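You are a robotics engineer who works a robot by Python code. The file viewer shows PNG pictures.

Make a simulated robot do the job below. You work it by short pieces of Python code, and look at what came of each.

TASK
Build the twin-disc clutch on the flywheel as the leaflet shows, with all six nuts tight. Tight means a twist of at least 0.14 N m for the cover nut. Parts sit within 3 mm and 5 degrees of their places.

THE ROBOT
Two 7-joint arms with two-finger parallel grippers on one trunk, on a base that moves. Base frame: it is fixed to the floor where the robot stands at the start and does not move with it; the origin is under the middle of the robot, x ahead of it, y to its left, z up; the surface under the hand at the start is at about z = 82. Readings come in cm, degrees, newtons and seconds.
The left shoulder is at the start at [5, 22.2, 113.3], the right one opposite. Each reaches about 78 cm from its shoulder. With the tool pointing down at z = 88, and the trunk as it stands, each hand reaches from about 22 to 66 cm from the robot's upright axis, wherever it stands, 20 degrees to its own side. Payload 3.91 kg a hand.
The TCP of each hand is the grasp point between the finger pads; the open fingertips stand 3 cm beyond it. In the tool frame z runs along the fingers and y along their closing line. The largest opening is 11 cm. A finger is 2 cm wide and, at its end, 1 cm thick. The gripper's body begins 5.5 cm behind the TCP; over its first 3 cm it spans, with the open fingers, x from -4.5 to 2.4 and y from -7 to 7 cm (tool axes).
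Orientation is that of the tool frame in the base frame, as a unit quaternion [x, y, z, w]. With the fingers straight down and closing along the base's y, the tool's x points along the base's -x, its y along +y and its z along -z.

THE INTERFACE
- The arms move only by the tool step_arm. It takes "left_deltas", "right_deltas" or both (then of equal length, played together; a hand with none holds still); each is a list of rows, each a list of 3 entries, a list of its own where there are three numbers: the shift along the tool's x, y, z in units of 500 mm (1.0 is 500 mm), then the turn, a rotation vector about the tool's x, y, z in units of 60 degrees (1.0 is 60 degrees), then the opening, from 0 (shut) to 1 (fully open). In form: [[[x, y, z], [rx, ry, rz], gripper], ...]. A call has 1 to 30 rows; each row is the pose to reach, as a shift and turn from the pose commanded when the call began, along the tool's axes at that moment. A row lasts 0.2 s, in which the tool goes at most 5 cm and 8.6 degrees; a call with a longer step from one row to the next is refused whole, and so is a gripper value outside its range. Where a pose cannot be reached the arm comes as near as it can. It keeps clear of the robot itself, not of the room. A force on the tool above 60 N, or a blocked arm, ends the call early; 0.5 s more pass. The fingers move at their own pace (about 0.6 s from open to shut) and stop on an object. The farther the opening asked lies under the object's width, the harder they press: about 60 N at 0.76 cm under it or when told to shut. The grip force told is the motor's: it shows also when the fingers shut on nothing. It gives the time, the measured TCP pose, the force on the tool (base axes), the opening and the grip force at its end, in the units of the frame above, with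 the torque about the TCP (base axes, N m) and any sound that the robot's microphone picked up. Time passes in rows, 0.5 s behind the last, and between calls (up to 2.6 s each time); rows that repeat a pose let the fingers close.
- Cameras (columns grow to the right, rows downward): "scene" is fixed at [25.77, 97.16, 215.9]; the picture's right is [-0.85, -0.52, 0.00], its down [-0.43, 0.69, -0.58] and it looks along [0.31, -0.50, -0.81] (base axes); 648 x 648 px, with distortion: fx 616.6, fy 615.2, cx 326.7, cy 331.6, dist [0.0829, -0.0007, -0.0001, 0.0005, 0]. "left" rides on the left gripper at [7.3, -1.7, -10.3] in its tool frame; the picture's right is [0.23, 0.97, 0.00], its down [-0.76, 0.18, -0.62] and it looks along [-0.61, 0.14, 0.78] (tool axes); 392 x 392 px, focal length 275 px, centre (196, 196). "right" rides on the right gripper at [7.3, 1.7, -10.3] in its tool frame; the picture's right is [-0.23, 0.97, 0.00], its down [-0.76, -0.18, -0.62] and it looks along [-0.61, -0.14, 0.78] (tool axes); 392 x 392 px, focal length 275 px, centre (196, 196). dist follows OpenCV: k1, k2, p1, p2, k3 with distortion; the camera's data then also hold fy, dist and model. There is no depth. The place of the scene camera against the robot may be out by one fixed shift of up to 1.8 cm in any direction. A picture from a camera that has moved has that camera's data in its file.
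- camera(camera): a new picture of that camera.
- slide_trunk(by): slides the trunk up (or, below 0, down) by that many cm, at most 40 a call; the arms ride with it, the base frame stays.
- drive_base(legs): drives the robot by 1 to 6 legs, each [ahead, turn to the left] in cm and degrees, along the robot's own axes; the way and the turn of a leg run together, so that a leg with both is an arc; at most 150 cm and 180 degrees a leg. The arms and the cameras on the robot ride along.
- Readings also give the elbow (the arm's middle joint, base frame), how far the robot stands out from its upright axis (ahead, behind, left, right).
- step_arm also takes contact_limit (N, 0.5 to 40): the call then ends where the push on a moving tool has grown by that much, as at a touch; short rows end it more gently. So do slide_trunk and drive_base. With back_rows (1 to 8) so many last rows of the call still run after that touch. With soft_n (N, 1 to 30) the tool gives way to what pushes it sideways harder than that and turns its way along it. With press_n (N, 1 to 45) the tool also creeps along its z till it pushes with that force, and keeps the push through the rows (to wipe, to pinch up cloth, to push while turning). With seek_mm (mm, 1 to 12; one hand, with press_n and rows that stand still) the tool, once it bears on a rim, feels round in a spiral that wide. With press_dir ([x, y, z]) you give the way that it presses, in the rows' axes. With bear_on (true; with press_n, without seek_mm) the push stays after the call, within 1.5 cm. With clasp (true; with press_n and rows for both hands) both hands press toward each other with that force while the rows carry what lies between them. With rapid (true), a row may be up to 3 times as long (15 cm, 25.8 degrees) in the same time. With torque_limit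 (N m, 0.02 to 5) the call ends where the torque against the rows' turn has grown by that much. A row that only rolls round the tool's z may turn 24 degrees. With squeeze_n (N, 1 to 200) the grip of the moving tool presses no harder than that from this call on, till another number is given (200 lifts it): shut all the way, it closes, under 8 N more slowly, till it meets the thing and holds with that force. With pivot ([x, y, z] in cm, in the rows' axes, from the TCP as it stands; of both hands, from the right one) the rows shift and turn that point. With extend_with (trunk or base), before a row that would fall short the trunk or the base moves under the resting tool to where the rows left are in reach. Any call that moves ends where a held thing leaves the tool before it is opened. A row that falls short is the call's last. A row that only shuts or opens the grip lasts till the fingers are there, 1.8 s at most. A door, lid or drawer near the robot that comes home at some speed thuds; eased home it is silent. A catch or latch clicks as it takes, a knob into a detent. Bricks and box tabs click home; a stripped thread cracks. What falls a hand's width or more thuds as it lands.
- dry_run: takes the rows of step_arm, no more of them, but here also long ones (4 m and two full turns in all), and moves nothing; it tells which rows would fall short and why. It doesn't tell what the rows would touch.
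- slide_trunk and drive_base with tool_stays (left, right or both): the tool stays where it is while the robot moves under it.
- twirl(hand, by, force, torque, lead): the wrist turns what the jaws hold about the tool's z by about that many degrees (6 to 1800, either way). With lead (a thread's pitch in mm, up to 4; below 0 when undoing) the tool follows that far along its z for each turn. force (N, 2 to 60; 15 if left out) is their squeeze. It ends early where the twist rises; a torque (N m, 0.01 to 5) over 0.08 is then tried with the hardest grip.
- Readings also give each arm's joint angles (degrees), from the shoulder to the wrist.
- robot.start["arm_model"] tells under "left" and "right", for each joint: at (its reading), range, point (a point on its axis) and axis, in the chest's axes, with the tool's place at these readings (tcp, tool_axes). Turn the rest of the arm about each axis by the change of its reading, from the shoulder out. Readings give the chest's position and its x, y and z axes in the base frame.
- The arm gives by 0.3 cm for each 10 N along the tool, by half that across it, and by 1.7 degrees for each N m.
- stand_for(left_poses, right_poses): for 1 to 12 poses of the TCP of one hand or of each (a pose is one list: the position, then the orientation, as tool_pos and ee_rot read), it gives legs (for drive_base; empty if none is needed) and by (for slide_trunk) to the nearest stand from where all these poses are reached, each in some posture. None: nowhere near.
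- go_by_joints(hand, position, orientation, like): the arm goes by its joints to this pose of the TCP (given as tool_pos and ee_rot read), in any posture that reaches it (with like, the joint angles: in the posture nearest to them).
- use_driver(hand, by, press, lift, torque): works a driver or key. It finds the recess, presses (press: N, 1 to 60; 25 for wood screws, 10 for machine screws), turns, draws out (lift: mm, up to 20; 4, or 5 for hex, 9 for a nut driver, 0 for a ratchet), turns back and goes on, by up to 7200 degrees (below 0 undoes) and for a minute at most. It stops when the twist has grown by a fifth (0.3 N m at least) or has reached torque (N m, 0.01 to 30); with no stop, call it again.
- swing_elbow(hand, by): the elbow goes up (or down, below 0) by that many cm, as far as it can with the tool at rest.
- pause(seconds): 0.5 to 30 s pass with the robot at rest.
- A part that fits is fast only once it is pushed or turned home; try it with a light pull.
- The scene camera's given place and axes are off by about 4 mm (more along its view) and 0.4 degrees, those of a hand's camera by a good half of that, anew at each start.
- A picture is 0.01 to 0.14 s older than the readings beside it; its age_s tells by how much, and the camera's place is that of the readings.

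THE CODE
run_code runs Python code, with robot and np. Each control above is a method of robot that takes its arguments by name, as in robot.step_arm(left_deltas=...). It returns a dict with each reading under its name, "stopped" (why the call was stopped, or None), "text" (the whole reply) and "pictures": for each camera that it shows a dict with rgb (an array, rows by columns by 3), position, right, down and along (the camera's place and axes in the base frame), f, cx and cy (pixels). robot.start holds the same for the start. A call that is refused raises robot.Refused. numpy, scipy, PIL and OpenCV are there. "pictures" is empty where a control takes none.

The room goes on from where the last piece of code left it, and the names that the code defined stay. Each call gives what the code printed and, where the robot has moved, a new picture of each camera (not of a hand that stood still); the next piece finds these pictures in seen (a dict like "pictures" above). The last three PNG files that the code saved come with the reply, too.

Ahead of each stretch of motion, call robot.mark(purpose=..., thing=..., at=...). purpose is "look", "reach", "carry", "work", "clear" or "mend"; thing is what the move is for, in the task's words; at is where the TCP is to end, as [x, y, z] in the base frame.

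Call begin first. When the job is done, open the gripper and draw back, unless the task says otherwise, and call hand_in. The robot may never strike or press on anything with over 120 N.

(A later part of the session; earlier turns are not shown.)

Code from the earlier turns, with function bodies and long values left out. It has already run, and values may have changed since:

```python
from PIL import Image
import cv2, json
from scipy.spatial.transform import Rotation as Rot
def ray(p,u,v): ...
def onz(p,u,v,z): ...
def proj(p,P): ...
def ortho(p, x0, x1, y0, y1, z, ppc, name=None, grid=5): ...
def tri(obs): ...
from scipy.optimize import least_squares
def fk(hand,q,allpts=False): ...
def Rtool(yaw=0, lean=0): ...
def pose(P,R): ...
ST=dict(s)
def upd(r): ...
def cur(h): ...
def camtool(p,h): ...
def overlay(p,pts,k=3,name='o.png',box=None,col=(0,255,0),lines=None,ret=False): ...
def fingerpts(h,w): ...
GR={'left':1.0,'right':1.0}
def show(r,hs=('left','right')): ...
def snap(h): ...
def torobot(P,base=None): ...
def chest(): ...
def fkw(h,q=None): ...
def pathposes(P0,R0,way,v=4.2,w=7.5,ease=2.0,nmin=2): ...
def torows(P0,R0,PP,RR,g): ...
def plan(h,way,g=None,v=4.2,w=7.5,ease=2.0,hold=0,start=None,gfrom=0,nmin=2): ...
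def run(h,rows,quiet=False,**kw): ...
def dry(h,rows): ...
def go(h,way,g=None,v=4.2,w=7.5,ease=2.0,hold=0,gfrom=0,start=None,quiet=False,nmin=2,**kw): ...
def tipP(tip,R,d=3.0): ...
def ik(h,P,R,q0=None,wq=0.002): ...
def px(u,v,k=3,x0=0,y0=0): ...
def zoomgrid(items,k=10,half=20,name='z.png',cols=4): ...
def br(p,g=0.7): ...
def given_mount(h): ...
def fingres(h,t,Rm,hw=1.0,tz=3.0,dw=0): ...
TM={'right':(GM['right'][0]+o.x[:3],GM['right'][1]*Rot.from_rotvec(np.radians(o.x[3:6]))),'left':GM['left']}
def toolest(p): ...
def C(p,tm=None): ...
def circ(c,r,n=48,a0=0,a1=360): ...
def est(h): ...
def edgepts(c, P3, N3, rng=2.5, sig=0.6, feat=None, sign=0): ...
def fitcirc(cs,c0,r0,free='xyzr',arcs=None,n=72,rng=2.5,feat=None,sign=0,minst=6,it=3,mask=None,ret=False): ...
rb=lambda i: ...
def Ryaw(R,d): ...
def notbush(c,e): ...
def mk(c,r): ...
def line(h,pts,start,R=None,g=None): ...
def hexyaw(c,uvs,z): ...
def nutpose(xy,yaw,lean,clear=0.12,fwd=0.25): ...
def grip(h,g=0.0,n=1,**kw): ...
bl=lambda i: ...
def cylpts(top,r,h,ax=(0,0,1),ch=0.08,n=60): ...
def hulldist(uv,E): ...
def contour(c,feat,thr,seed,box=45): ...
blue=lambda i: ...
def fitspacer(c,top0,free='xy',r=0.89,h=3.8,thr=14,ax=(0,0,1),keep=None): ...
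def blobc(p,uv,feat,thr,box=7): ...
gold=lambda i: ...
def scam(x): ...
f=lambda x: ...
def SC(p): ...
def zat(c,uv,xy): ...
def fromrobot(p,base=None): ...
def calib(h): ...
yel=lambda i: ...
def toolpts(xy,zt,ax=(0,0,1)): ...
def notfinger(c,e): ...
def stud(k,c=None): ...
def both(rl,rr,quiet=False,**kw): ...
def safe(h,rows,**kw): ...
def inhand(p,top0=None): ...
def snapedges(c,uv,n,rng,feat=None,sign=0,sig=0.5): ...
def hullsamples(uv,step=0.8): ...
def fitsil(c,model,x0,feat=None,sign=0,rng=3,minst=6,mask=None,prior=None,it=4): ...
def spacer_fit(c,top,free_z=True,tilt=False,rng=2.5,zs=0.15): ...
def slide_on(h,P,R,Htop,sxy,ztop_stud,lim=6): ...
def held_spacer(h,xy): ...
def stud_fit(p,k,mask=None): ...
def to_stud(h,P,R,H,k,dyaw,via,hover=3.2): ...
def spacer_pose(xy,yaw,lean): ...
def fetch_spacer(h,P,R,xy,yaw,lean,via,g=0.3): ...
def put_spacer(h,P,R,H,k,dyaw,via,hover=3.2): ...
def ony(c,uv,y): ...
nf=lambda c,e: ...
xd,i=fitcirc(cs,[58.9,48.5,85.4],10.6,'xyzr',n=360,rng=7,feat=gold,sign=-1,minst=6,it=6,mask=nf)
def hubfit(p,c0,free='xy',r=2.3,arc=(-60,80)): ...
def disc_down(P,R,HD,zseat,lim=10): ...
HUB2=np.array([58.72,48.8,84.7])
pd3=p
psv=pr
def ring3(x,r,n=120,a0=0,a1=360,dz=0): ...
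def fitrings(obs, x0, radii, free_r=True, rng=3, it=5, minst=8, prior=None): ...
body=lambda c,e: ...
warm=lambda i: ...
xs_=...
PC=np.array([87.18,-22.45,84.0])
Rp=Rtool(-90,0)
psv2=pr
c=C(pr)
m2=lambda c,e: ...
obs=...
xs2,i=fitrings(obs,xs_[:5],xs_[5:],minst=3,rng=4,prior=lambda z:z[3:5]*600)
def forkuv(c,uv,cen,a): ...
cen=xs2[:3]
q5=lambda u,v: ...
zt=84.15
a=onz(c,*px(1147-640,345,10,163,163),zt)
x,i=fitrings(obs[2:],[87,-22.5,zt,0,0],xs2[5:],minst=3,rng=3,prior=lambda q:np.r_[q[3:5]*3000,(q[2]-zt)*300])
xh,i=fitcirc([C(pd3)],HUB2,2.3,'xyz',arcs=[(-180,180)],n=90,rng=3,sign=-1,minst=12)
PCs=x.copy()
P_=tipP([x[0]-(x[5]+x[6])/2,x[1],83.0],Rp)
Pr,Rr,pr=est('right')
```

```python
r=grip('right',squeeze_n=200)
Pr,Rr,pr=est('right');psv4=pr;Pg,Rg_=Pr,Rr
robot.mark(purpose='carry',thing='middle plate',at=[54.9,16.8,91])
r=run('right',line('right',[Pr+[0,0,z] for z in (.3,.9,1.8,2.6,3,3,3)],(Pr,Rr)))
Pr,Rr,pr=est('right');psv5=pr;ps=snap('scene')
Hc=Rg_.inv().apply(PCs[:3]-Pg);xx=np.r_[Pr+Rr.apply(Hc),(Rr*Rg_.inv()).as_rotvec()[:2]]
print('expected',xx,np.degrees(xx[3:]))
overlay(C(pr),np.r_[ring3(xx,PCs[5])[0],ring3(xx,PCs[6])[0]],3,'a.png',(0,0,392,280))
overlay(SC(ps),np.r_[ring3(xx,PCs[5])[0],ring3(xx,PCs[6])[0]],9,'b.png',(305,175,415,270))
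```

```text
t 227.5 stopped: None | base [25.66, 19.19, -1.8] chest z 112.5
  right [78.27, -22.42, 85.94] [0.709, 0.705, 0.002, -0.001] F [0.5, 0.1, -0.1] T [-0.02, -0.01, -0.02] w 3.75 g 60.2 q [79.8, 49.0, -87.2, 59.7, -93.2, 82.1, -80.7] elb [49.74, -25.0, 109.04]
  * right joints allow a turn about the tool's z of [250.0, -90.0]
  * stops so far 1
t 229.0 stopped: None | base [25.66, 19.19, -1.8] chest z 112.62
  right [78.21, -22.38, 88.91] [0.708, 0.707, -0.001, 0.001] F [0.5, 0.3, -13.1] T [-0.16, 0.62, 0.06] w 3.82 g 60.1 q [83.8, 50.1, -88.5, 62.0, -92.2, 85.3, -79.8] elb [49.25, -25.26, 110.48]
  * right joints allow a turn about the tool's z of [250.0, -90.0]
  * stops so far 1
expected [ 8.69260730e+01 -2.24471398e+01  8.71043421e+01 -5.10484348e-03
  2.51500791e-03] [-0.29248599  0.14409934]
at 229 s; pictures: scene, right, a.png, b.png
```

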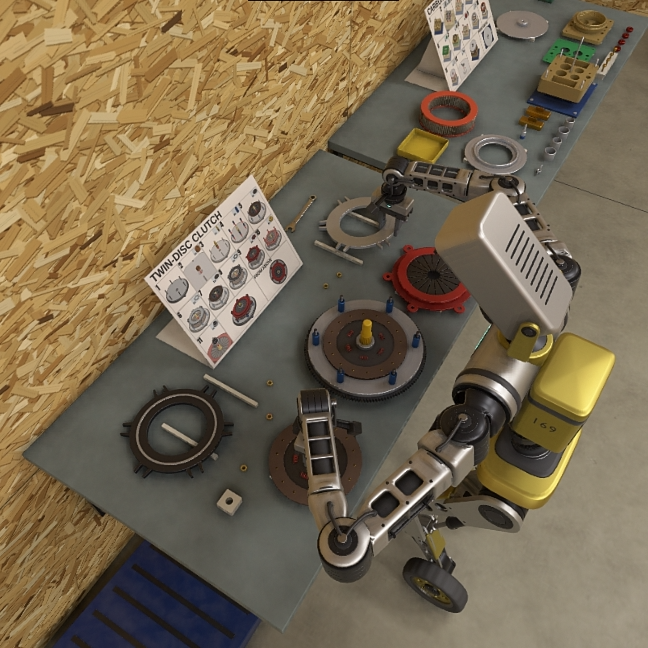

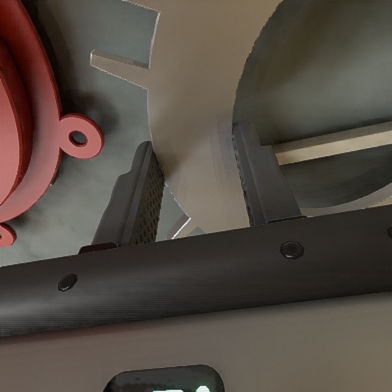

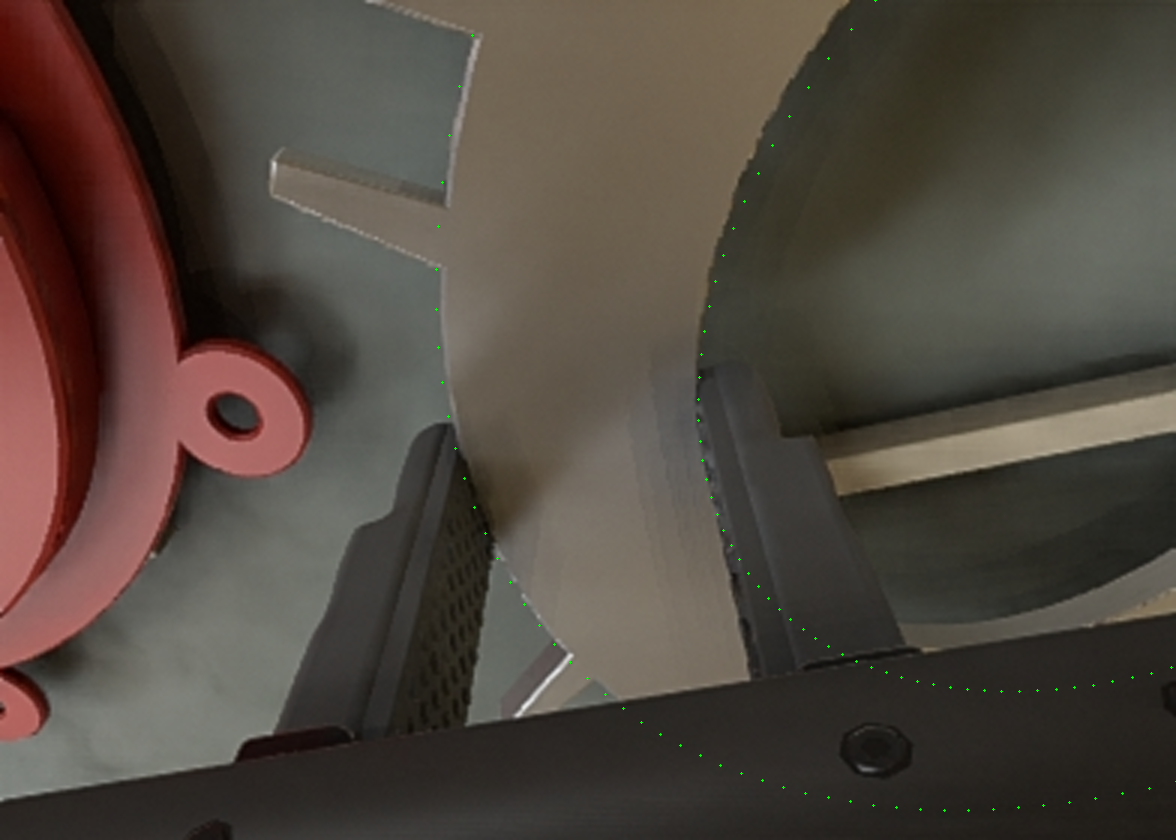

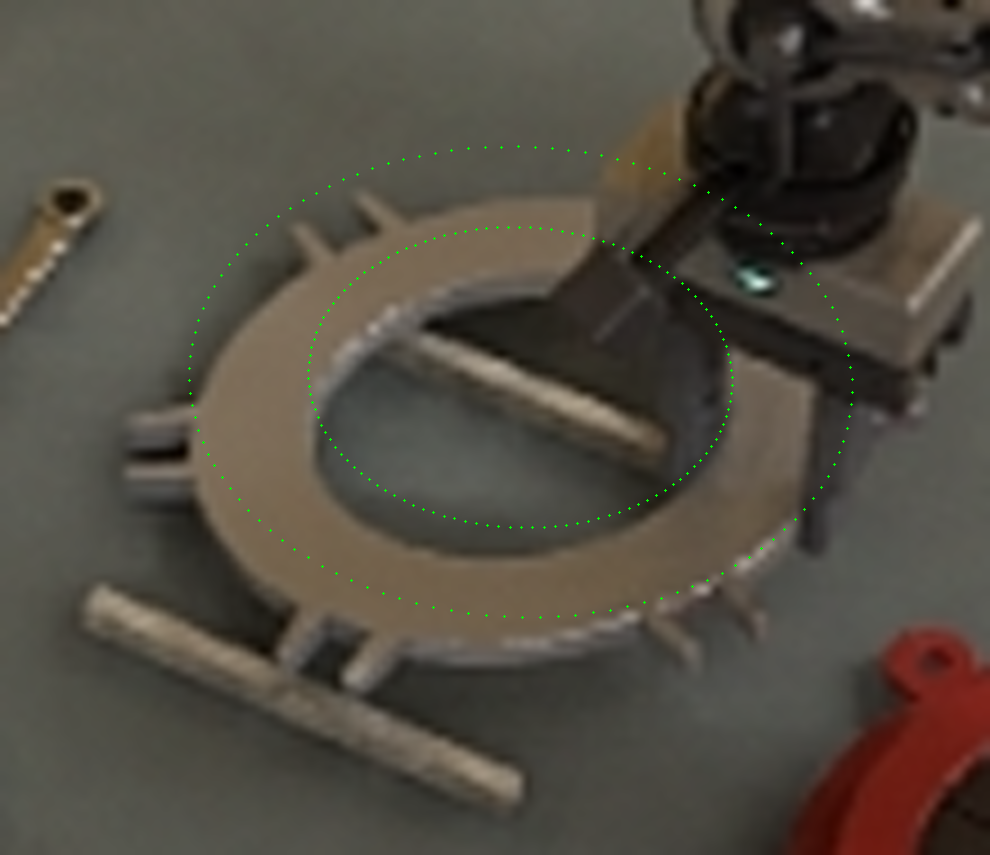

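```python
robot.mark(purpose='mend',thing='middle plate',at=Pg.tolist())
r=run('right',line('right',[Pg+[0,0,z] for z in (2.5,1.8,1.1,0.6,0.3,0.12,0.0,-0.1,-0.1)],(Pr,Rr),R=Rg_))
Pr,Rr,pr=est('right');ps=snap('scene')
overlay(C(pr),np.r_[ring3(PCs,PCs[5])[0],ring3(PCs,PCs[6])[0]],3,'a.png',(0,0,392,280))
overlay(SC(ps),np.r_[ring3(PCs,PCs[5])[0],ring3(PCs,PCs[6])[0]],9,'b.png',(305,175,415,270))
```

```text
t 230.9 stopped: None | base [25.67, 19.18, -1.8] chest z 112.63
  right [78.17, -22.43, 86.18] [0.71, 0.704, 0.016, 0.008] F [2.1, -0.4, -4.8] T [0.08, -0.21, -0.06] w 3.75 g 60.1 q [80.3, 50.7, -88.3, 62.2, -92.4, 80.0, -79.7] elb [49.06, -25.61, 109.44]
  * right joints allow a turn about the tool's z of [250.0, -90.0]
  * stops so far 1
at 231 s; pictures: scene, right, a.png, b.png
```

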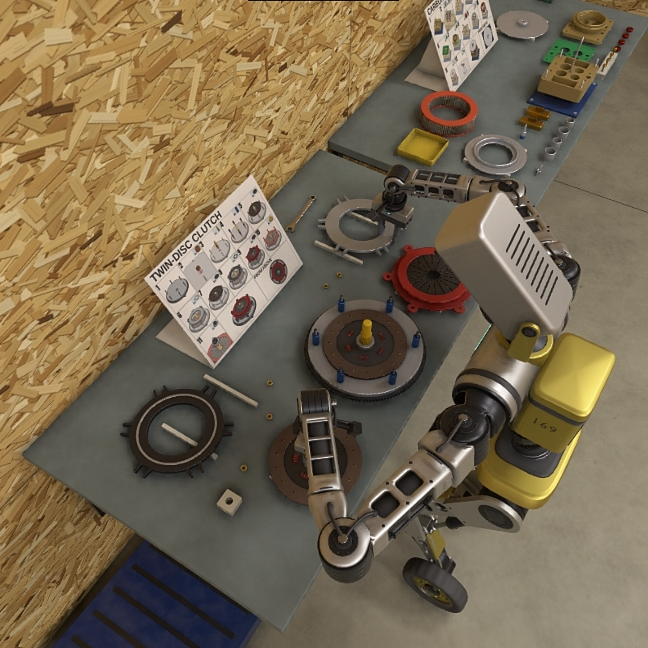

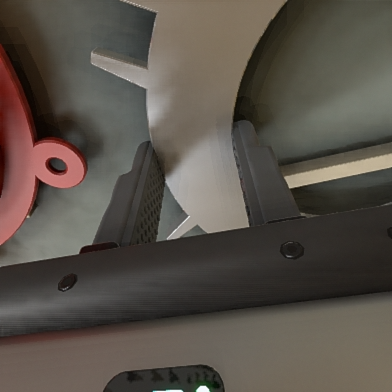

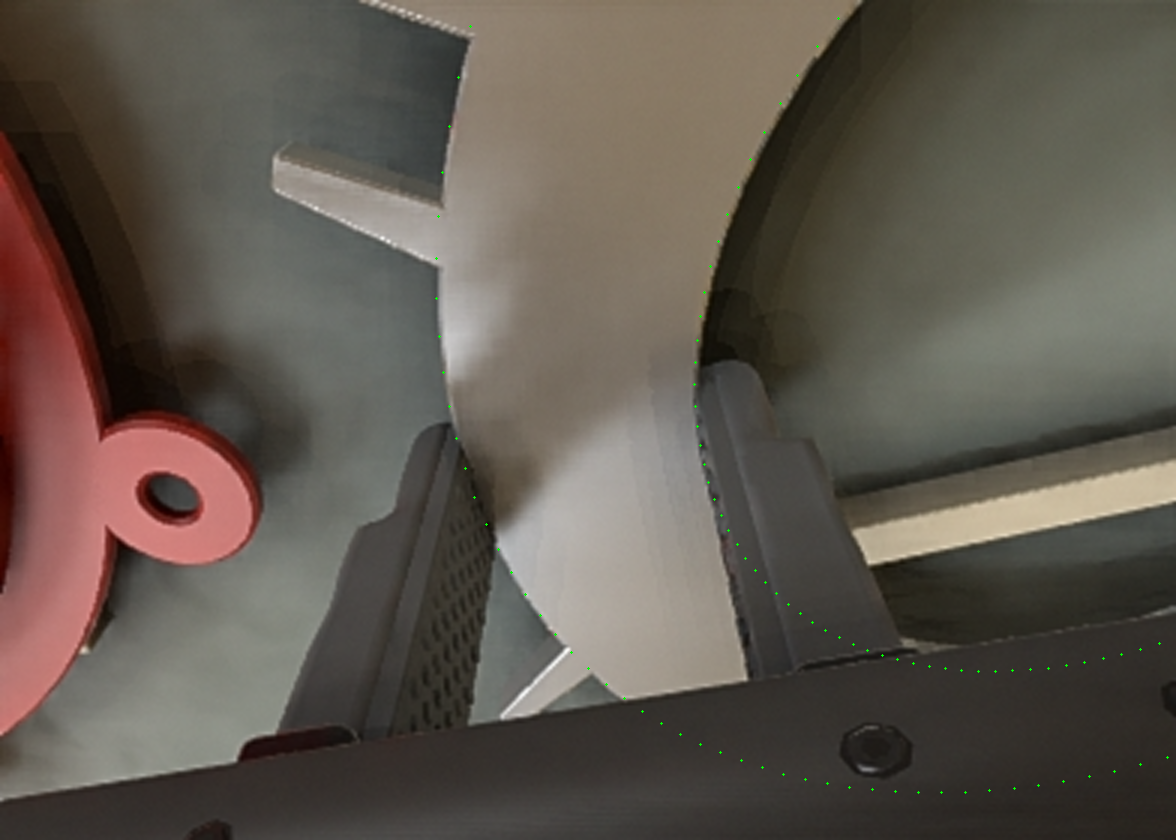

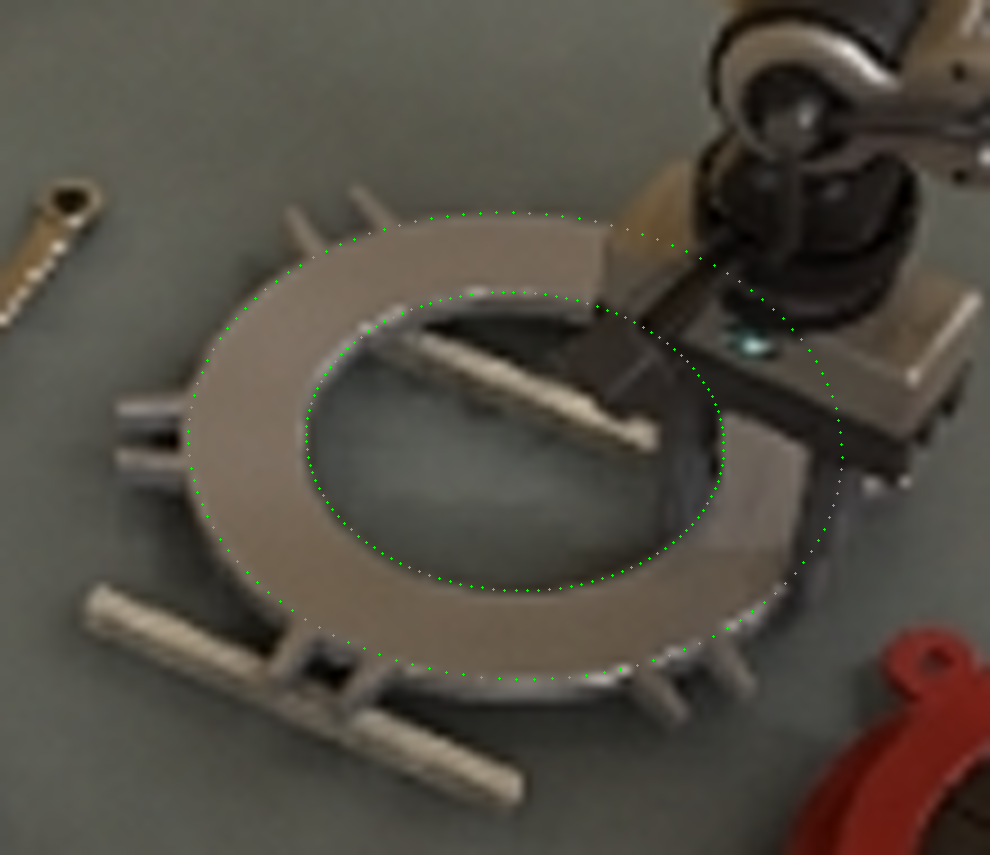

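```python
def rimpose(cen,ang,yaw,lean,zlow,rmid=8.85,fwd=0.12):
    # pads on the rim at angle ang; the pad's low corner is at zlow, fwd before the rim's middle
    R_=Rtool(yaw,lean);d=np.array([np.cos(np.radians(yaw)),np.sin(np.radians(yaw)),0]);a=np.radians(ang)
    g=np.array([cen[0]+rmid*np.cos(a),cen[1]+rmid*np.sin(a),zlow])-fwd*d
    return g-R_.apply([1,0,3]),R_
def rebase(P,R,b_from,b_to):
    return fromrobot(torobot(P,b_from),b_to),Ryaw(R,b_to[2]-b_from[2])
D_=[25.5,-5,-20];B_=ST['robot x, y, heading']
GL=rimpose(PCs,60,-30,20,83.05,fwd=0.6);GR_=rimpose(PCs,240,-30,20,83.05,fwd=0.6)
P,R,p=est('left')
tl=rebase(GL[0]+[-2,1,16],GL[1],D_,B_);tr=rebase(GR_[0]+[-2,1,16],GR_[1],D_,B_);print(tl[0],tr[0])
rl=plan('left',[(P+[2,0,7],R),(tl[0]+[-14,8,0],Rtool(0,12)),tl],start=(P,R),g=0.5)
rr=line('right',[Pr,Pr],(Pr,Rr),g=0.5)+plan('right',[(Pr+[0,0,4],Rr),([82,-8,99],Rtool(-55,10)),tr],start=(Pr,Rr),g=0.5)
# check the reach of the grasp itself from the same relative stand
gl=rebase(*GL,D_,B_);gr=rebase(*GR_,D_,B_)
a=rl+plan('left',[gl],start=(P,R),g=.5)[-1:];b=rr+plan('right',[gr],start=(Pr,Rr),g=.5)[-1:]
n=max(len(a),len(b));a=a[:-1]+[a[-2]]*(n-len(a))+a[-1:];b=b[:-1]+[b[-2]]*(n-len(b))+b[-1:]
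print(robot.dry_run(left_deltas=a,right_deltas=b)['text'],len(rl),len(rr))
```

```text
[ 88.46767775  30.88394042 102.21109801] [ 84.84809763  13.55798764 102.21109801]
every row is in reach 12 16
at 231 s; pictures: scene
```

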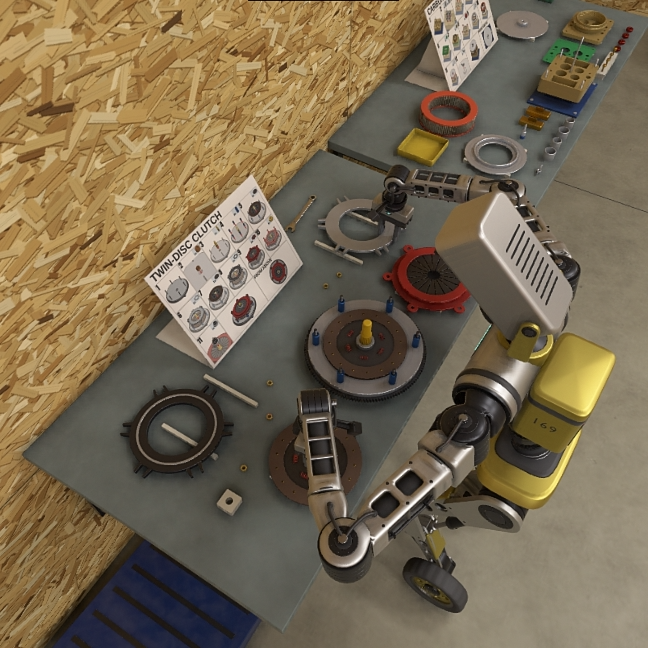

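```python
robot.mark(purpose='reach',thing='middle plate',at=GR_[0].tolist())
r=both(rl,rr)
if r:
    P,R,pl=est('left');Pr,Rr,pr=est('right');pLf=(pl,pr)
    r=upd(robot.drive_base(legs=[[0,-88.8],[24.2,0],[0,70.6]]));show(r)
    P,R,pl=est('left');Pr,Rr,pr=est('right')
    pts=np.r_[ring3(PCs,PCs[5])[0],ring3(PCs,PCs[6])[0]]
    Image.fromarray(np.hstack([overlay(C(q),pts,2,None,(0,0,392,280),ret=True) for q in (pl,pr)])).save('a.png')
    Image.fromarray(np.hstack([cv2.resize(q['rgb'][:280][::-1,::-1],None,fx=2,fy=2,interpolation=cv2.INTER_CUBIC) for q in pLf])).save('b.png')
```

```text
t 235.4 stopped: None | base [25.66, 19.19, -1.8] chest z 112.82
  left [88.63, 31.11, 102.14] [0.099, 0.98, -0.018, 0.17] F [-1.2, 0.5, -0.2] T [0.0, 0.01, 0.03] w 5.51 g 0.2 q [92.9, 21.6, -80.2, 60.9, -102.6, 83.5, -150.9] elb [59.67, 49.17, 114.82]
  right [85.29, 13.8, 101.51] [0.1, 0.982, -0.024, 0.158] F [0.1, 0.3, 0.1] T [0.03, -0.03, -0.01] w 5.46 g 0.1 q [96.9, 5.6, -88.6, 56.1, -101.8, 87.1, -119.8] elb [59.28, -4.91, 116.47]
  * left joints allow a turn about the tool's z of [20.0, -330.0]
  * right joints allow a turn about the tool's z of [300.0, -50.0]
  * stops so far 1
t 244.4 stopped: None | base [24.88, -5.39, -19.5] chest z 112.89
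  left [88.9, -13.44, 102.18] [0.25, 0.953, -0.044, 0.166] F [0.6, 0.1, -0.2] T [0.0, -0.01, 0.0] w 5.51 g 0.1 q [92.9, 21.7, -80.2, 61.1, -102.6, 83.5, -150.8] elb [66.68, 13.08, 114.59]
  right [80.63, -29.1, 101.57] [0.251, 0.955, -0.046, 0.153] F [0.1, -0.6, 0.0] T [-0.03, -0.02, 0.02] w 5.46 g 0.1 q [96.9, 5.8, -88.6, 56.3, -101.7, 87.1, -119.7] elb [49.78, -39.07, 116.4]
  * stops so far 1
at 244 s; pictures: scene, right, left, a.png, b.png
```

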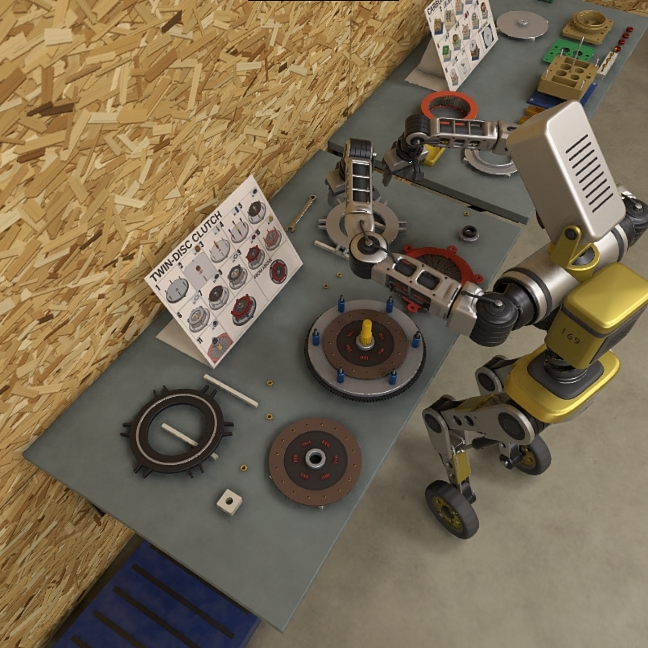

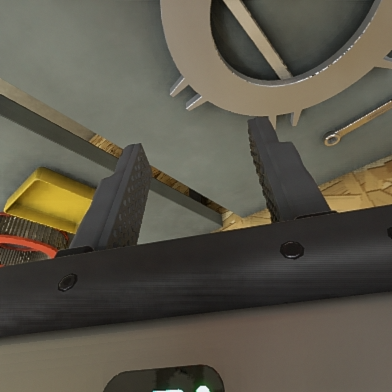

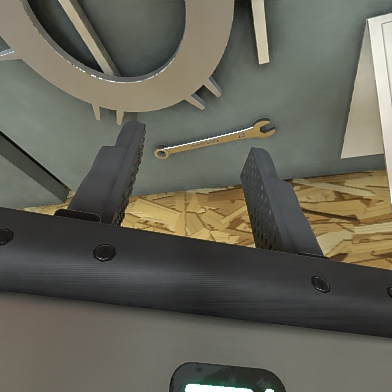

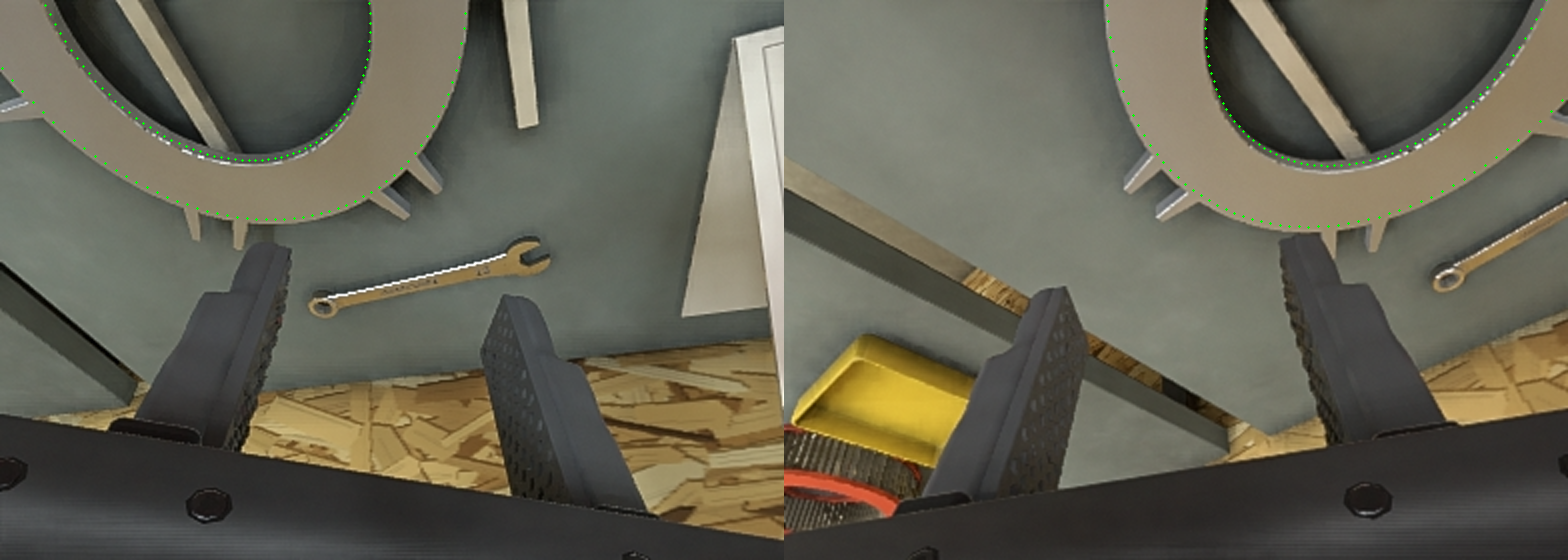

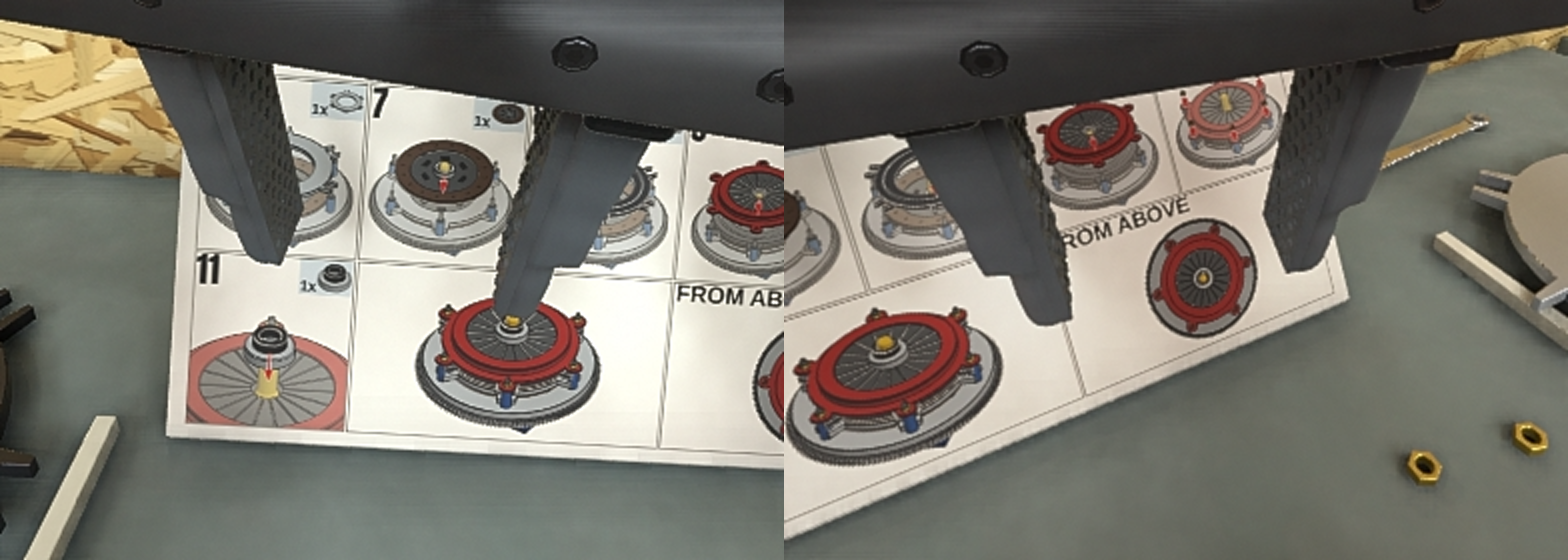

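```python
def selfmask(p,margin=2.5):
    h=p['h'];t,Rm=TM[h];w=p['w'];m=np.zeros((392,392),np.uint8)
    def pj(Q):
        c=Rm.inv().apply(np.array(Q)-t);return np.stack([275.4*c[:,0]/c[:,2]+196,275.4*c[:,1]/c[:,2]+196],-1)
    for sy in(-1,1):
        for (z0,z1,th) in((0.8,3.0,1.05),(-5.5,1.2,1.9)):
            Q=[[x,sy*(w/2+y),z] for x in(-1.05,1.05) for y in(-0.05,th) for z in(z0,z1)]
            cv2.fillConvexPoly(m,cv2.convexHull(pj(Q).round().astype(np.int32)),1)
    a,b=((258,205) if h=='right' else (206,267))
    cv2.fillConvexPoly(m,np.array([[0,a-3],[392,b-3],[392,392],[0,392]],np.int32),1)
    k=int(2*margin+1);return cv2.dilate(m,np.ones((k,k),np.uint8))>0
def platemodel(ri=6.9,ro=10.8,step=0.2):
    M=[];N=[]
    def arc(r,a0,a1,sg):
        a=np.radians(np.arange(a0,a1,np.degrees(step/r)));U=np.stack([np.cos(a),np.sin(a),0*a],-1);M.append(r*U);N.append(sg*U)
    arc(ri,0,360,-1)
    for k in range(6):
        a=30+60*k;arc(ro,a+11.5,a+48.5,1);arc(ro,a-3.8,a+3.9,1);Rz=Rot.from_euler('z',a,degrees=True)
        for sg in(-1,1):
            u=np.arange(11.0,12.9,step/2)
            M.append(Rz.apply(np.stack([u,0*u+sg*0.98,0*u],-1)));N.append(Rz.apply(np.tile([0,-sg,0],(len(u),1))))
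            M.append(Rz.apply(np.stack([u,sg*(1.83-(u-10.65)*0.15),0*u],-1)));N.append(Rz.apply(np.tile([.15,sg,0],(len(u),1))))
    return np.concatenate(M),np.concatenate(N)
PM=platemodel()
def xR(x): return Rot.from_rotvec(np.radians([x[3],x[4],0]))*Rot.from_euler('z',x[5],degrees=True)
def fitmodel(pics,model,x0,rng=3,it=5,minst=6,faronly=True,prior=None,extra=None,bevel=0.0):
    M,N=model;x=np.array(x0,float);cams=[C(p) for p in pics];masks=[selfmask(p) if 'h' in p else None for p in pics]
    for _ in range(it):
        D=[];Rx=xR(x);W=x[:3]+Rx.apply(M);NW=Rx.apply(N);TW=Rx.apply(np.cross([0,0,1],N))
        for j,(c,mk_) in enumerate(zip(cams,masks)):
            ok=((W-c['position'])@c['along']>2);uv=proj(c,W);T_=proj(c,W+.02*TW)-uv;n=np.stack([T_[:,1],-T_[:,0]],-1);n/=np.linalg.norm(n,axis=1,keepdims=True)+1e-12
            sz=c['rgb'].shape[0];ok&=(uv.min(1)>3)&(uv.max(1)<sz-4)
            if faronly:
                V=W-c['position'];V/=np.linalg.norm(V,axis=1,keepdims=True);ok&=(V*NW).sum(1)>-0.03
            if mk_ is not None: ii=np.clip(uv.round().astype(int),0,391);ok&=~mk_[ii[:,1],ii[:,0]]
            if extra is not None: ok&=extra(j,c,W,uv)
            idx=np.where(ok)[0]
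            if not len(idx): continue
            E,st=snapedges(c,uv[idx],n[idx],rng);g=st>minst;D.append((c,idx[g],E[g],n[idx][g]))
        def f(y):
            Ry=xR(y);return np.concatenate([((proj(c,y[:3]+Ry.apply(M[i]))-E)*n).sum(1) for c,i,E,n in D if len(i)]+([prior(y)] if prior else []))
        o=least_squares(f,x,loss='soft_l1' if _<2 else 'cauchy',f_scale=0.35);x=o.x;rng=max(1.2,rng*.65)
    return x.round(3),([len(d[1]) for d in D],np.median(abs(o.fun)).round(2))
level=lambda y:np.r_[y[3:5]*np.ones((40,1))].ravel()*3
x0=[87.1,-22.45,84.15,0,0,0]
print('both',fitmodel([pl,pr],PM,x0,rng=4))
for q in (pl,pr,psv,psv2): print(q['h'],fitmodel([q],PM,x0,rng=4),fitmodel([q],PM,x0,rng=4,prior=level)[0])
```

```text
both (array([ 87.241, -22.507,  84.257,  -0.494,   0.266,  -1.418]), ([217, 146], np.float64(0.21)))
left (array([ 8.6989e+01, -2.2411e+01,  8.4509e+01,  2.1000e-02, -2.3000e-01,
       -4.4800e-01]), ([236], np.float64(0.08))) [ 8.7004e+01 -2.2411e+01  8.4520e+01  2.0000e-03 -4.0000e-03 -5.2000e-01]
right (array([ 8.6983e+01, -2.2651e+01,  8.4522e+01,  4.4000e-02,  3.6600e-01,
       -9.1600e-01]), ([197], np.float64(0.08))) [ 8.7004e+01 -2.2681e+01  8.4435e+01 -2.0000e-03  5.0000e-03 -8.0200e-01]
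right (array([ 86.94 , -22.391,  84.28 ,  -0.138,   0.202,   0.098]), ([175], np.float64(0.07))) [ 8.6932e+01 -2.2381e+01  8.4314e+01  0.0000e+00  2.0000e-03  1.3200e-01]
right (array([ 86.987, -22.447,  84.365,   0.304,  -0.92 ,   0.202]), ([158], np.float64(0.08))) [ 8.6980e+01 -2.2488e+01  8.4158e+01  3.0000e-03 -2.0000e-03  8.9000e-02]
at 244 s; pictures: none, as the robot has not moved
```

```python
print('battens',[onz(C(pl),*px(u,v,2),83.1).round(2) for u,v in((519,126),(537,124),(119,0),(131,0),(203,143),(222,148))])
XP=np.array([87.12,-22.55,84.15,0,0,-0.7])
def grips(x,al,lean,zlow,rmid=8.87,fwd=0.85): 
    a=al+x[5];return rimpose(x,a,a-90,lean,zlow,rmid,fwd),rimpose(x,a+180,a-90,lean,zlow,rmid,fwd)
GL,GR_=grips(XP,60,18,83.18)
def go2(wl,wr,sl,sr,g=(None,None),v=4.2,w=7.5,nmin=2,extra=0,**kw):
    a=plan('left',wl,g[0],v,w,start=sl,nmin=nmin);b=plan('right',wr,g[1],v,w,start=sr,nmin=nmin);n=max(len(a),len(b))
    a=plan('left',wl,g[0],v,w,start=sl,nmin=n,hold=extra);b=plan('right',wr,g[1],v,w,start=sr,nmin=n,hold=extra)
    r=both(a,b,**kw)
    if r is None: raise RuntimeError('not in reach')
    return r
r=go2([(GL[0]+[-.3,.2,3.2],GL[1])],[(GR_[0]+[-.3,.2,3.2],GR_[1])],(P,R),(Pr,Rr),g=(.47,.47))
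P,R,pl=est('left');Pr,Rr,pr=est('right')
zfix=lambda z:(lambda y:np.r_[level(y),(y[2]-z)*200])
XS={q['h']:fitmodel([q],PM,XP,rng=4,prior=zfix(84.2)) for q in (pl,pr)};print(XS)
def platepts(x,model=None): model=model or PM;return x[:3]+xR(x).apply(model[0][::2])
Image.fromarray(np.hstack([overlay(C(q),platepts(XS[q['h']][0]),2,None,(0,0,392,280),ret=True) for q in (pl,pr)])).save('a.png')
```

```text
battens [array([ 95.88, -10.52,  83.1 ]), array([95.99, -9.66, 83.1 ]), array([ 85.81, -26.48,  83.1 ]), array([ 85.96, -25.96,  83.1 ]), array([ 92.72, -26.8 ,  83.1 ]), array([ 93.24, -25.95,  83.1 ])]
t 245.9 stopped: None | base [24.88, -5.39, -19.5] chest z 112.89
  left [90.72, -14.31, 89.58] [0.262, 0.952, -0.04, 0.15] F [-0.7, -0.4, 0.1] T [0.02, 0.02, 0.02] w 5.1 g 0.1 q [81.9, 16.2, -83.9, 49.3, -105.5, 71.3, -157.2] elb [66.76, 10.23, 109.13]
  right [81.42, -29.52, 89.45] [0.261, 0.952, -0.042, 0.152] F [1.3, 0.4, 0.1] T [0.0, -0.01, -0.01] w 5.17 g 0.1 q [85.6, 4.3, -93.7, 52.1, -107.0, 75.2, -118.1] elb [50.09, -38.5, 110.47]
  * left joints allow a turn about the tool's z of [10.0, -340.0]
  * right joints allow a turn about the tool's z of [300.0, -50.0]
  * stops so far 1
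{'left': (array([ 8.6989e+01, -2.2393e+01,  8.4301e+01, -6.0000e-03, -1.2000e-02,
       -3.8900e-01]), ([181], np.float64(0.07))), 'right': (array([ 8.6884e+01, -2.2639e+01,  8.4200e+01,  1.0000e-02,  9.0000e-03,
       -5.5900e-01]), ([172], np.float64(0.07)))}
at 246 s; pictures: scene, right, left, a.png
```

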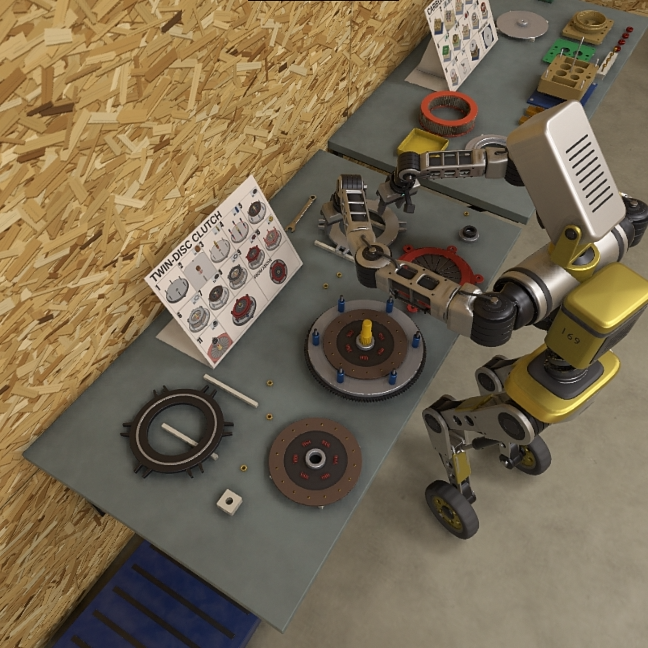

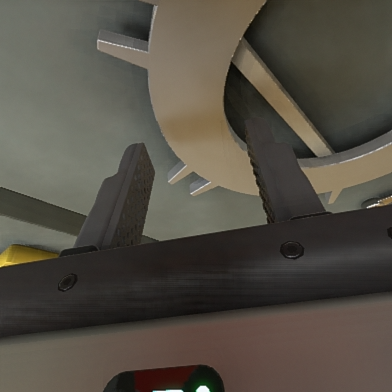

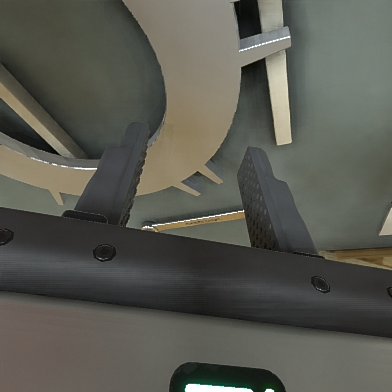

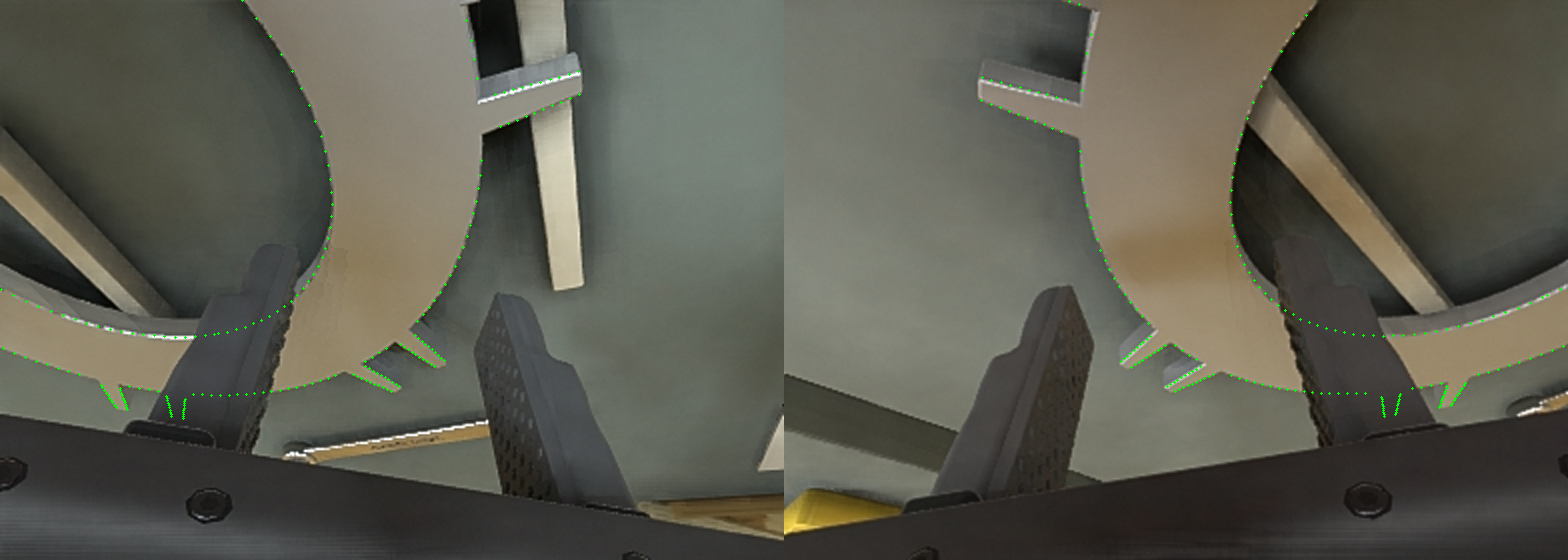

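```python
GL=grips(XS['left'][0],60,18,83.2)[0];GR_=grips(XS['right'][0],60,18,83.18)[1]
r=go2([(GL[0]+[0,0,1.4],GL[1]),GL],[(GR_[0]+[0,0,1.4],GR_[1]),GR_],(P,R),(Pr,Rr),v=1.5,nmin=3,contact_limit=4)
Z0=[[0,0,0],[0,0,0],0.0]
if not r['stopped']:
    r=both([Z0],[Z0],squeeze_n=200)
P,R,pl=est('left');Pr,Rr,pr=est('right')
XS={q['h']:fitmodel([q],PM,XS[q['h']][0],rng=3,prior=zfix(84.2)) for q in (pl,pr)};print(XS)
Image.fromarray(np.hstack([overlay(C(q),platepts(XS[q['h']][0]),2,None,(0,0,392,280),ret=True) for q in (pl,pr)])).save('a.png')
```

```text
t 247.9 stopped: None | base [24.88, -5.39, -19.5] chest z 112.89
  left [90.66, -14.25, 86.43] [0.259, 0.953, -0.039, 0.151] F [0.3, -0.5, 0.2] T [0.03, 0.03, -0.02] w 5.1 g 0.0 q [79.0, 15.5, -84.8, 47.6, -106.5, 68.0, -156.9] elb [66.2, 9.76, 107.49]
  right [81.55, -29.77, 86.26] [0.261, 0.953, -0.039, 0.15] F [0.3, 0.7, 1.0] T [-0.01, 0.02, 0.0] w 5.17 g 0.1 q [82.5, 3.4, -94.6, 48.8, -107.8, 71.9, -119.6] elb [50.17, -37.97, 109.0]
  * left joints allow a turn about the tool's z of [10.0, -340.0]
  * right joints allow a turn about the tool's z of [300.0, -50.0]
  * stops so far 1
t 248.9 stopped: None | base [24.88, -5.39, -19.5] chest z 112.89
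  left [90.7, -14.32, 86.44] [0.247, 0.956, -0.04, 0.154] F [0.0, -2.9, -0.3] T [-0.01, -0.07, 0.73] w 3.97 g 58.6 q [79.0, 15.5, -84.9, 47.9, -106.9, 67.7, -155.2] elb [66.2, 9.76, 107.49]
  right [81.61, -29.85, 86.36] [0.262, 0.953, -0.038, 0.15] F [1.1, 2.9, 0.4] T [-0.07, 0.03, -0.12] w 4.03 g 59.9 q [82.5, 3.5, -94.6, 48.9, -107.8, 71.8, -119.2] elb [50.17, -37.97, 109.0]
  * left joints allow a turn about the tool's z of [10.0, -340.0]
  * right joints allow a turn about the tool's z of [300.0, -50.0]
  * stops so far 1
{'left': (array([ 8.6900e+01, -2.2386e+01,  8.4304e+01, -9.0000e-03, -1.7000e-02,
       -7.4300e-01]), ([140], np.float64(0.07))), 'right': (array([ 8.6833e+01, -2.2660e+01,  8.4200e+01,  1.0000e-02, -2.0000e-03,
       -7.8800e-01]), ([124], np.float64(0.06)))}
at 249 s; pictures: scene, right, left, a.png
```

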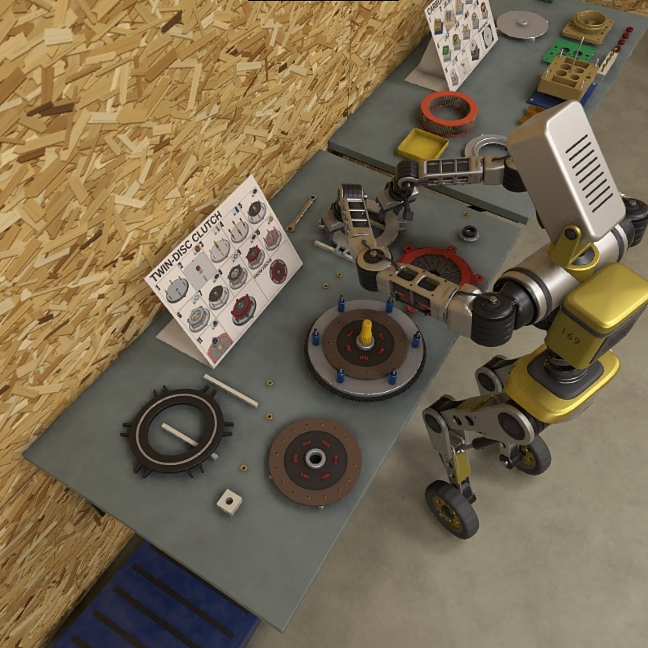

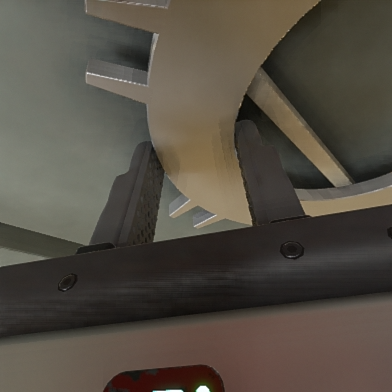

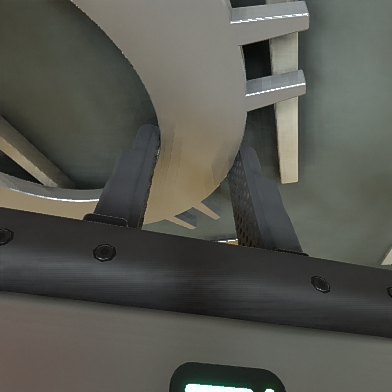

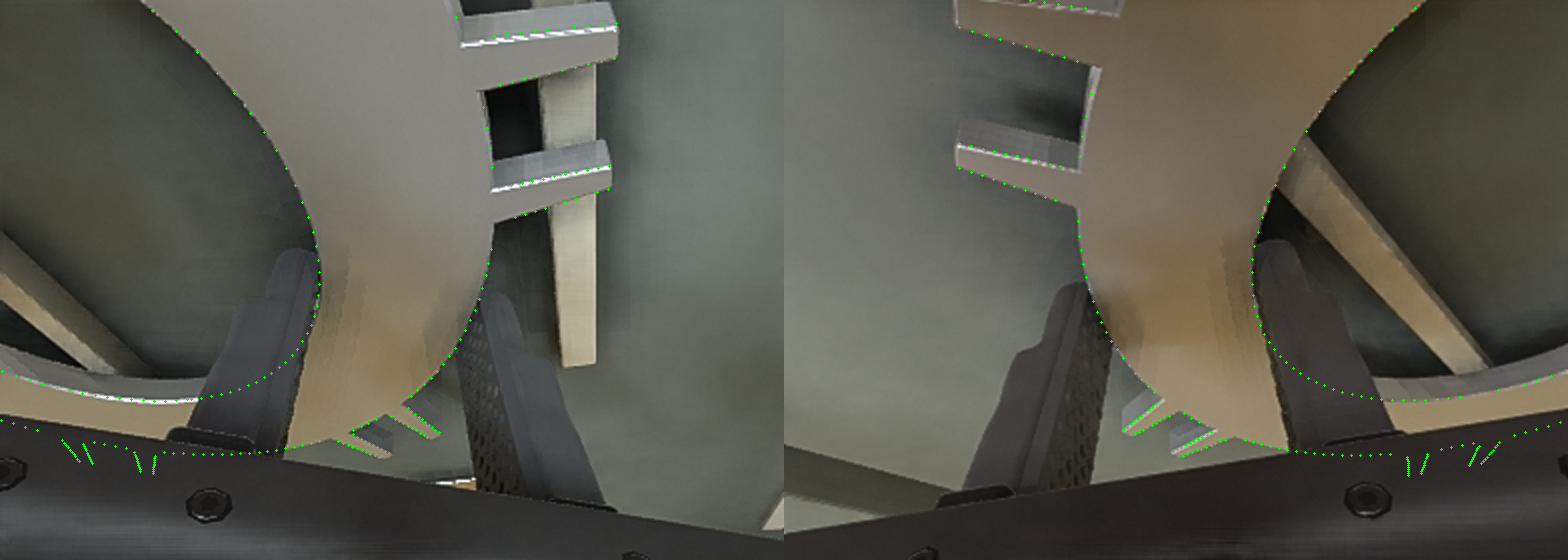

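```python
CMD={'left':(P.copy(),GL[1]),'right':(Pr.copy(),GR_[1])}
def inhandpose(x,p): P,R=toolest(p);return R.inv().apply(x[:3]-P),R.inv()*xR(x)
HP={q['h']:inhandpose(XS[q['h']][0],q) for q in (pl,pr)}
def xfrom(Pp,Rp_):
    zax=Rp_.apply([0,0,1]);t=np.cross([0,0,1],zax);Rt=Rot.from_rotvec(t/np.linalg.norm(t)*np.arcsin(np.linalg.norm(t))) if np.linalg.norm(t)>1e-9 else Rot.identity()
    return np.r_[Pp,np.degrees(Rt.as_rotvec()[:2]),np.degrees((Rt.inv()*Rp_).as_rotvec()[2])]
def xheld(p): P,R=toolest(p);a,b=HP[p['h']];return xfrom(P+R.apply(a),R*b)
def rigidrows(cen,way,v=3.0,w=5,nmin=2,hold=0,ease=2.0,exact=False):
    # way: list of (shift of the centre, world rotation); rows for both hands from their commanded poses
    if exact: PP=np.array([a[0] for a in way],float);RR=Rot.concatenate([a[1] for a in way])
    else: PP,RR=pathposes(np.zeros(3),Rot.identity(),way,v,w,ease,nmin)
    out={}
    for h in('left','right'):
        P0,R0=CMD[h];W=cen+PP+RR.apply(P0-cen);rows=torows(P0,R0,W,RR*R0,GR[h]);out[h]=(rows+[rows[-1]]*hold,(W[-1],RR[-1]*R0))
    return out
def rigid(cen,way,v=3.0,w=5,nmin=2,hold=0,exact=False,**kw):
    o=rigidrows(np.array(cen,float),way,v,w,nmin,hold,exact=exact);r=both(o['left'][0],o['right'][0],**kw)
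    if r is None: raise RuntimeError('not in reach')
    for h in o: CMD[h]=(cur(h)[0],o[h][1][1])
    return r
I_=Rot.identity()
def look2(model=PM,rng=3,name='a.png',prior=None,extra=None):
    global P,R,pl,Pr,Rr,pr
    P,R,pl=est('left');Pr,Rr,pr=est('right');out={}
    for q in (pl,pr):
        xe=xheld(q);x,i=fitmodel([q],model,xe,rng=rng,prior=lambda y:np.r_[(y[2]-xe[2])*15,(y[3:5]-xe[3:5])*1.0],extra=extra);out[q['h']]=x
        print(q['h'],'rigid',xe.round(2),'fit',x.round(2),i)
    Image.fromarray(np.hstack([overlay(C(q),platepts(out[q['h']],model),2,None,(0,0,392,280),ret=True) for q in (pl,pr)])).save(name)
    return out
robot.mark(purpose='carry',thing='middle plate',at=[68.2,9.1,91])
r=rigid(XP[:3],[([0,0,3],I_)],v=1,hold=2)
X=look2()
```

```text
t 250.9 stopped: None | base [24.88, -5.39, -19.5] chest z 112.78
  left [90.7, -14.45, 88.81] [0.248, 0.957, -0.04, 0.146] F [-0.3, -4.2, -9.7] T [0.03, -0.03, 0.59] w 3.96 g 58.5 q [81.4, 16.3, -84.4, 49.7, -105.7, 70.9, -154.9] elb [66.55, 10.52, 108.92]
  right [81.62, -29.79, 88.7] [0.261, 0.954, -0.038, 0.143] F [-0.4, 2.8, -10.1] T [0.0, 0.14, -0.11] w 4.03 g 59.9 q [85.1, 4.1, -93.7, 50.6, -106.2, 74.9, -119.4] elb [50.45, -37.82, 110.08]
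  * left joints allow a turn about the tool's z of [10.0, -340.0]
  * right joints allow a turn about the tool's z of [300.0, -50.0]
  * stops so far 1
left rigid [ 86.87 -22.33  86.66   0.23   0.81  -0.77] fit [ 86.92 -22.35  86.66  -0.31   0.58  -0.83] ([136], np.float64(0.19))
right rigid [ 86.8  -22.59  86.46   0.09   0.78  -0.68] fit [ 86.8  -22.6   86.56   0.64   0.09  -0.53] ([121], np.float64(0.19))
at 251 s; pictures: scene, right, left, a.png
```

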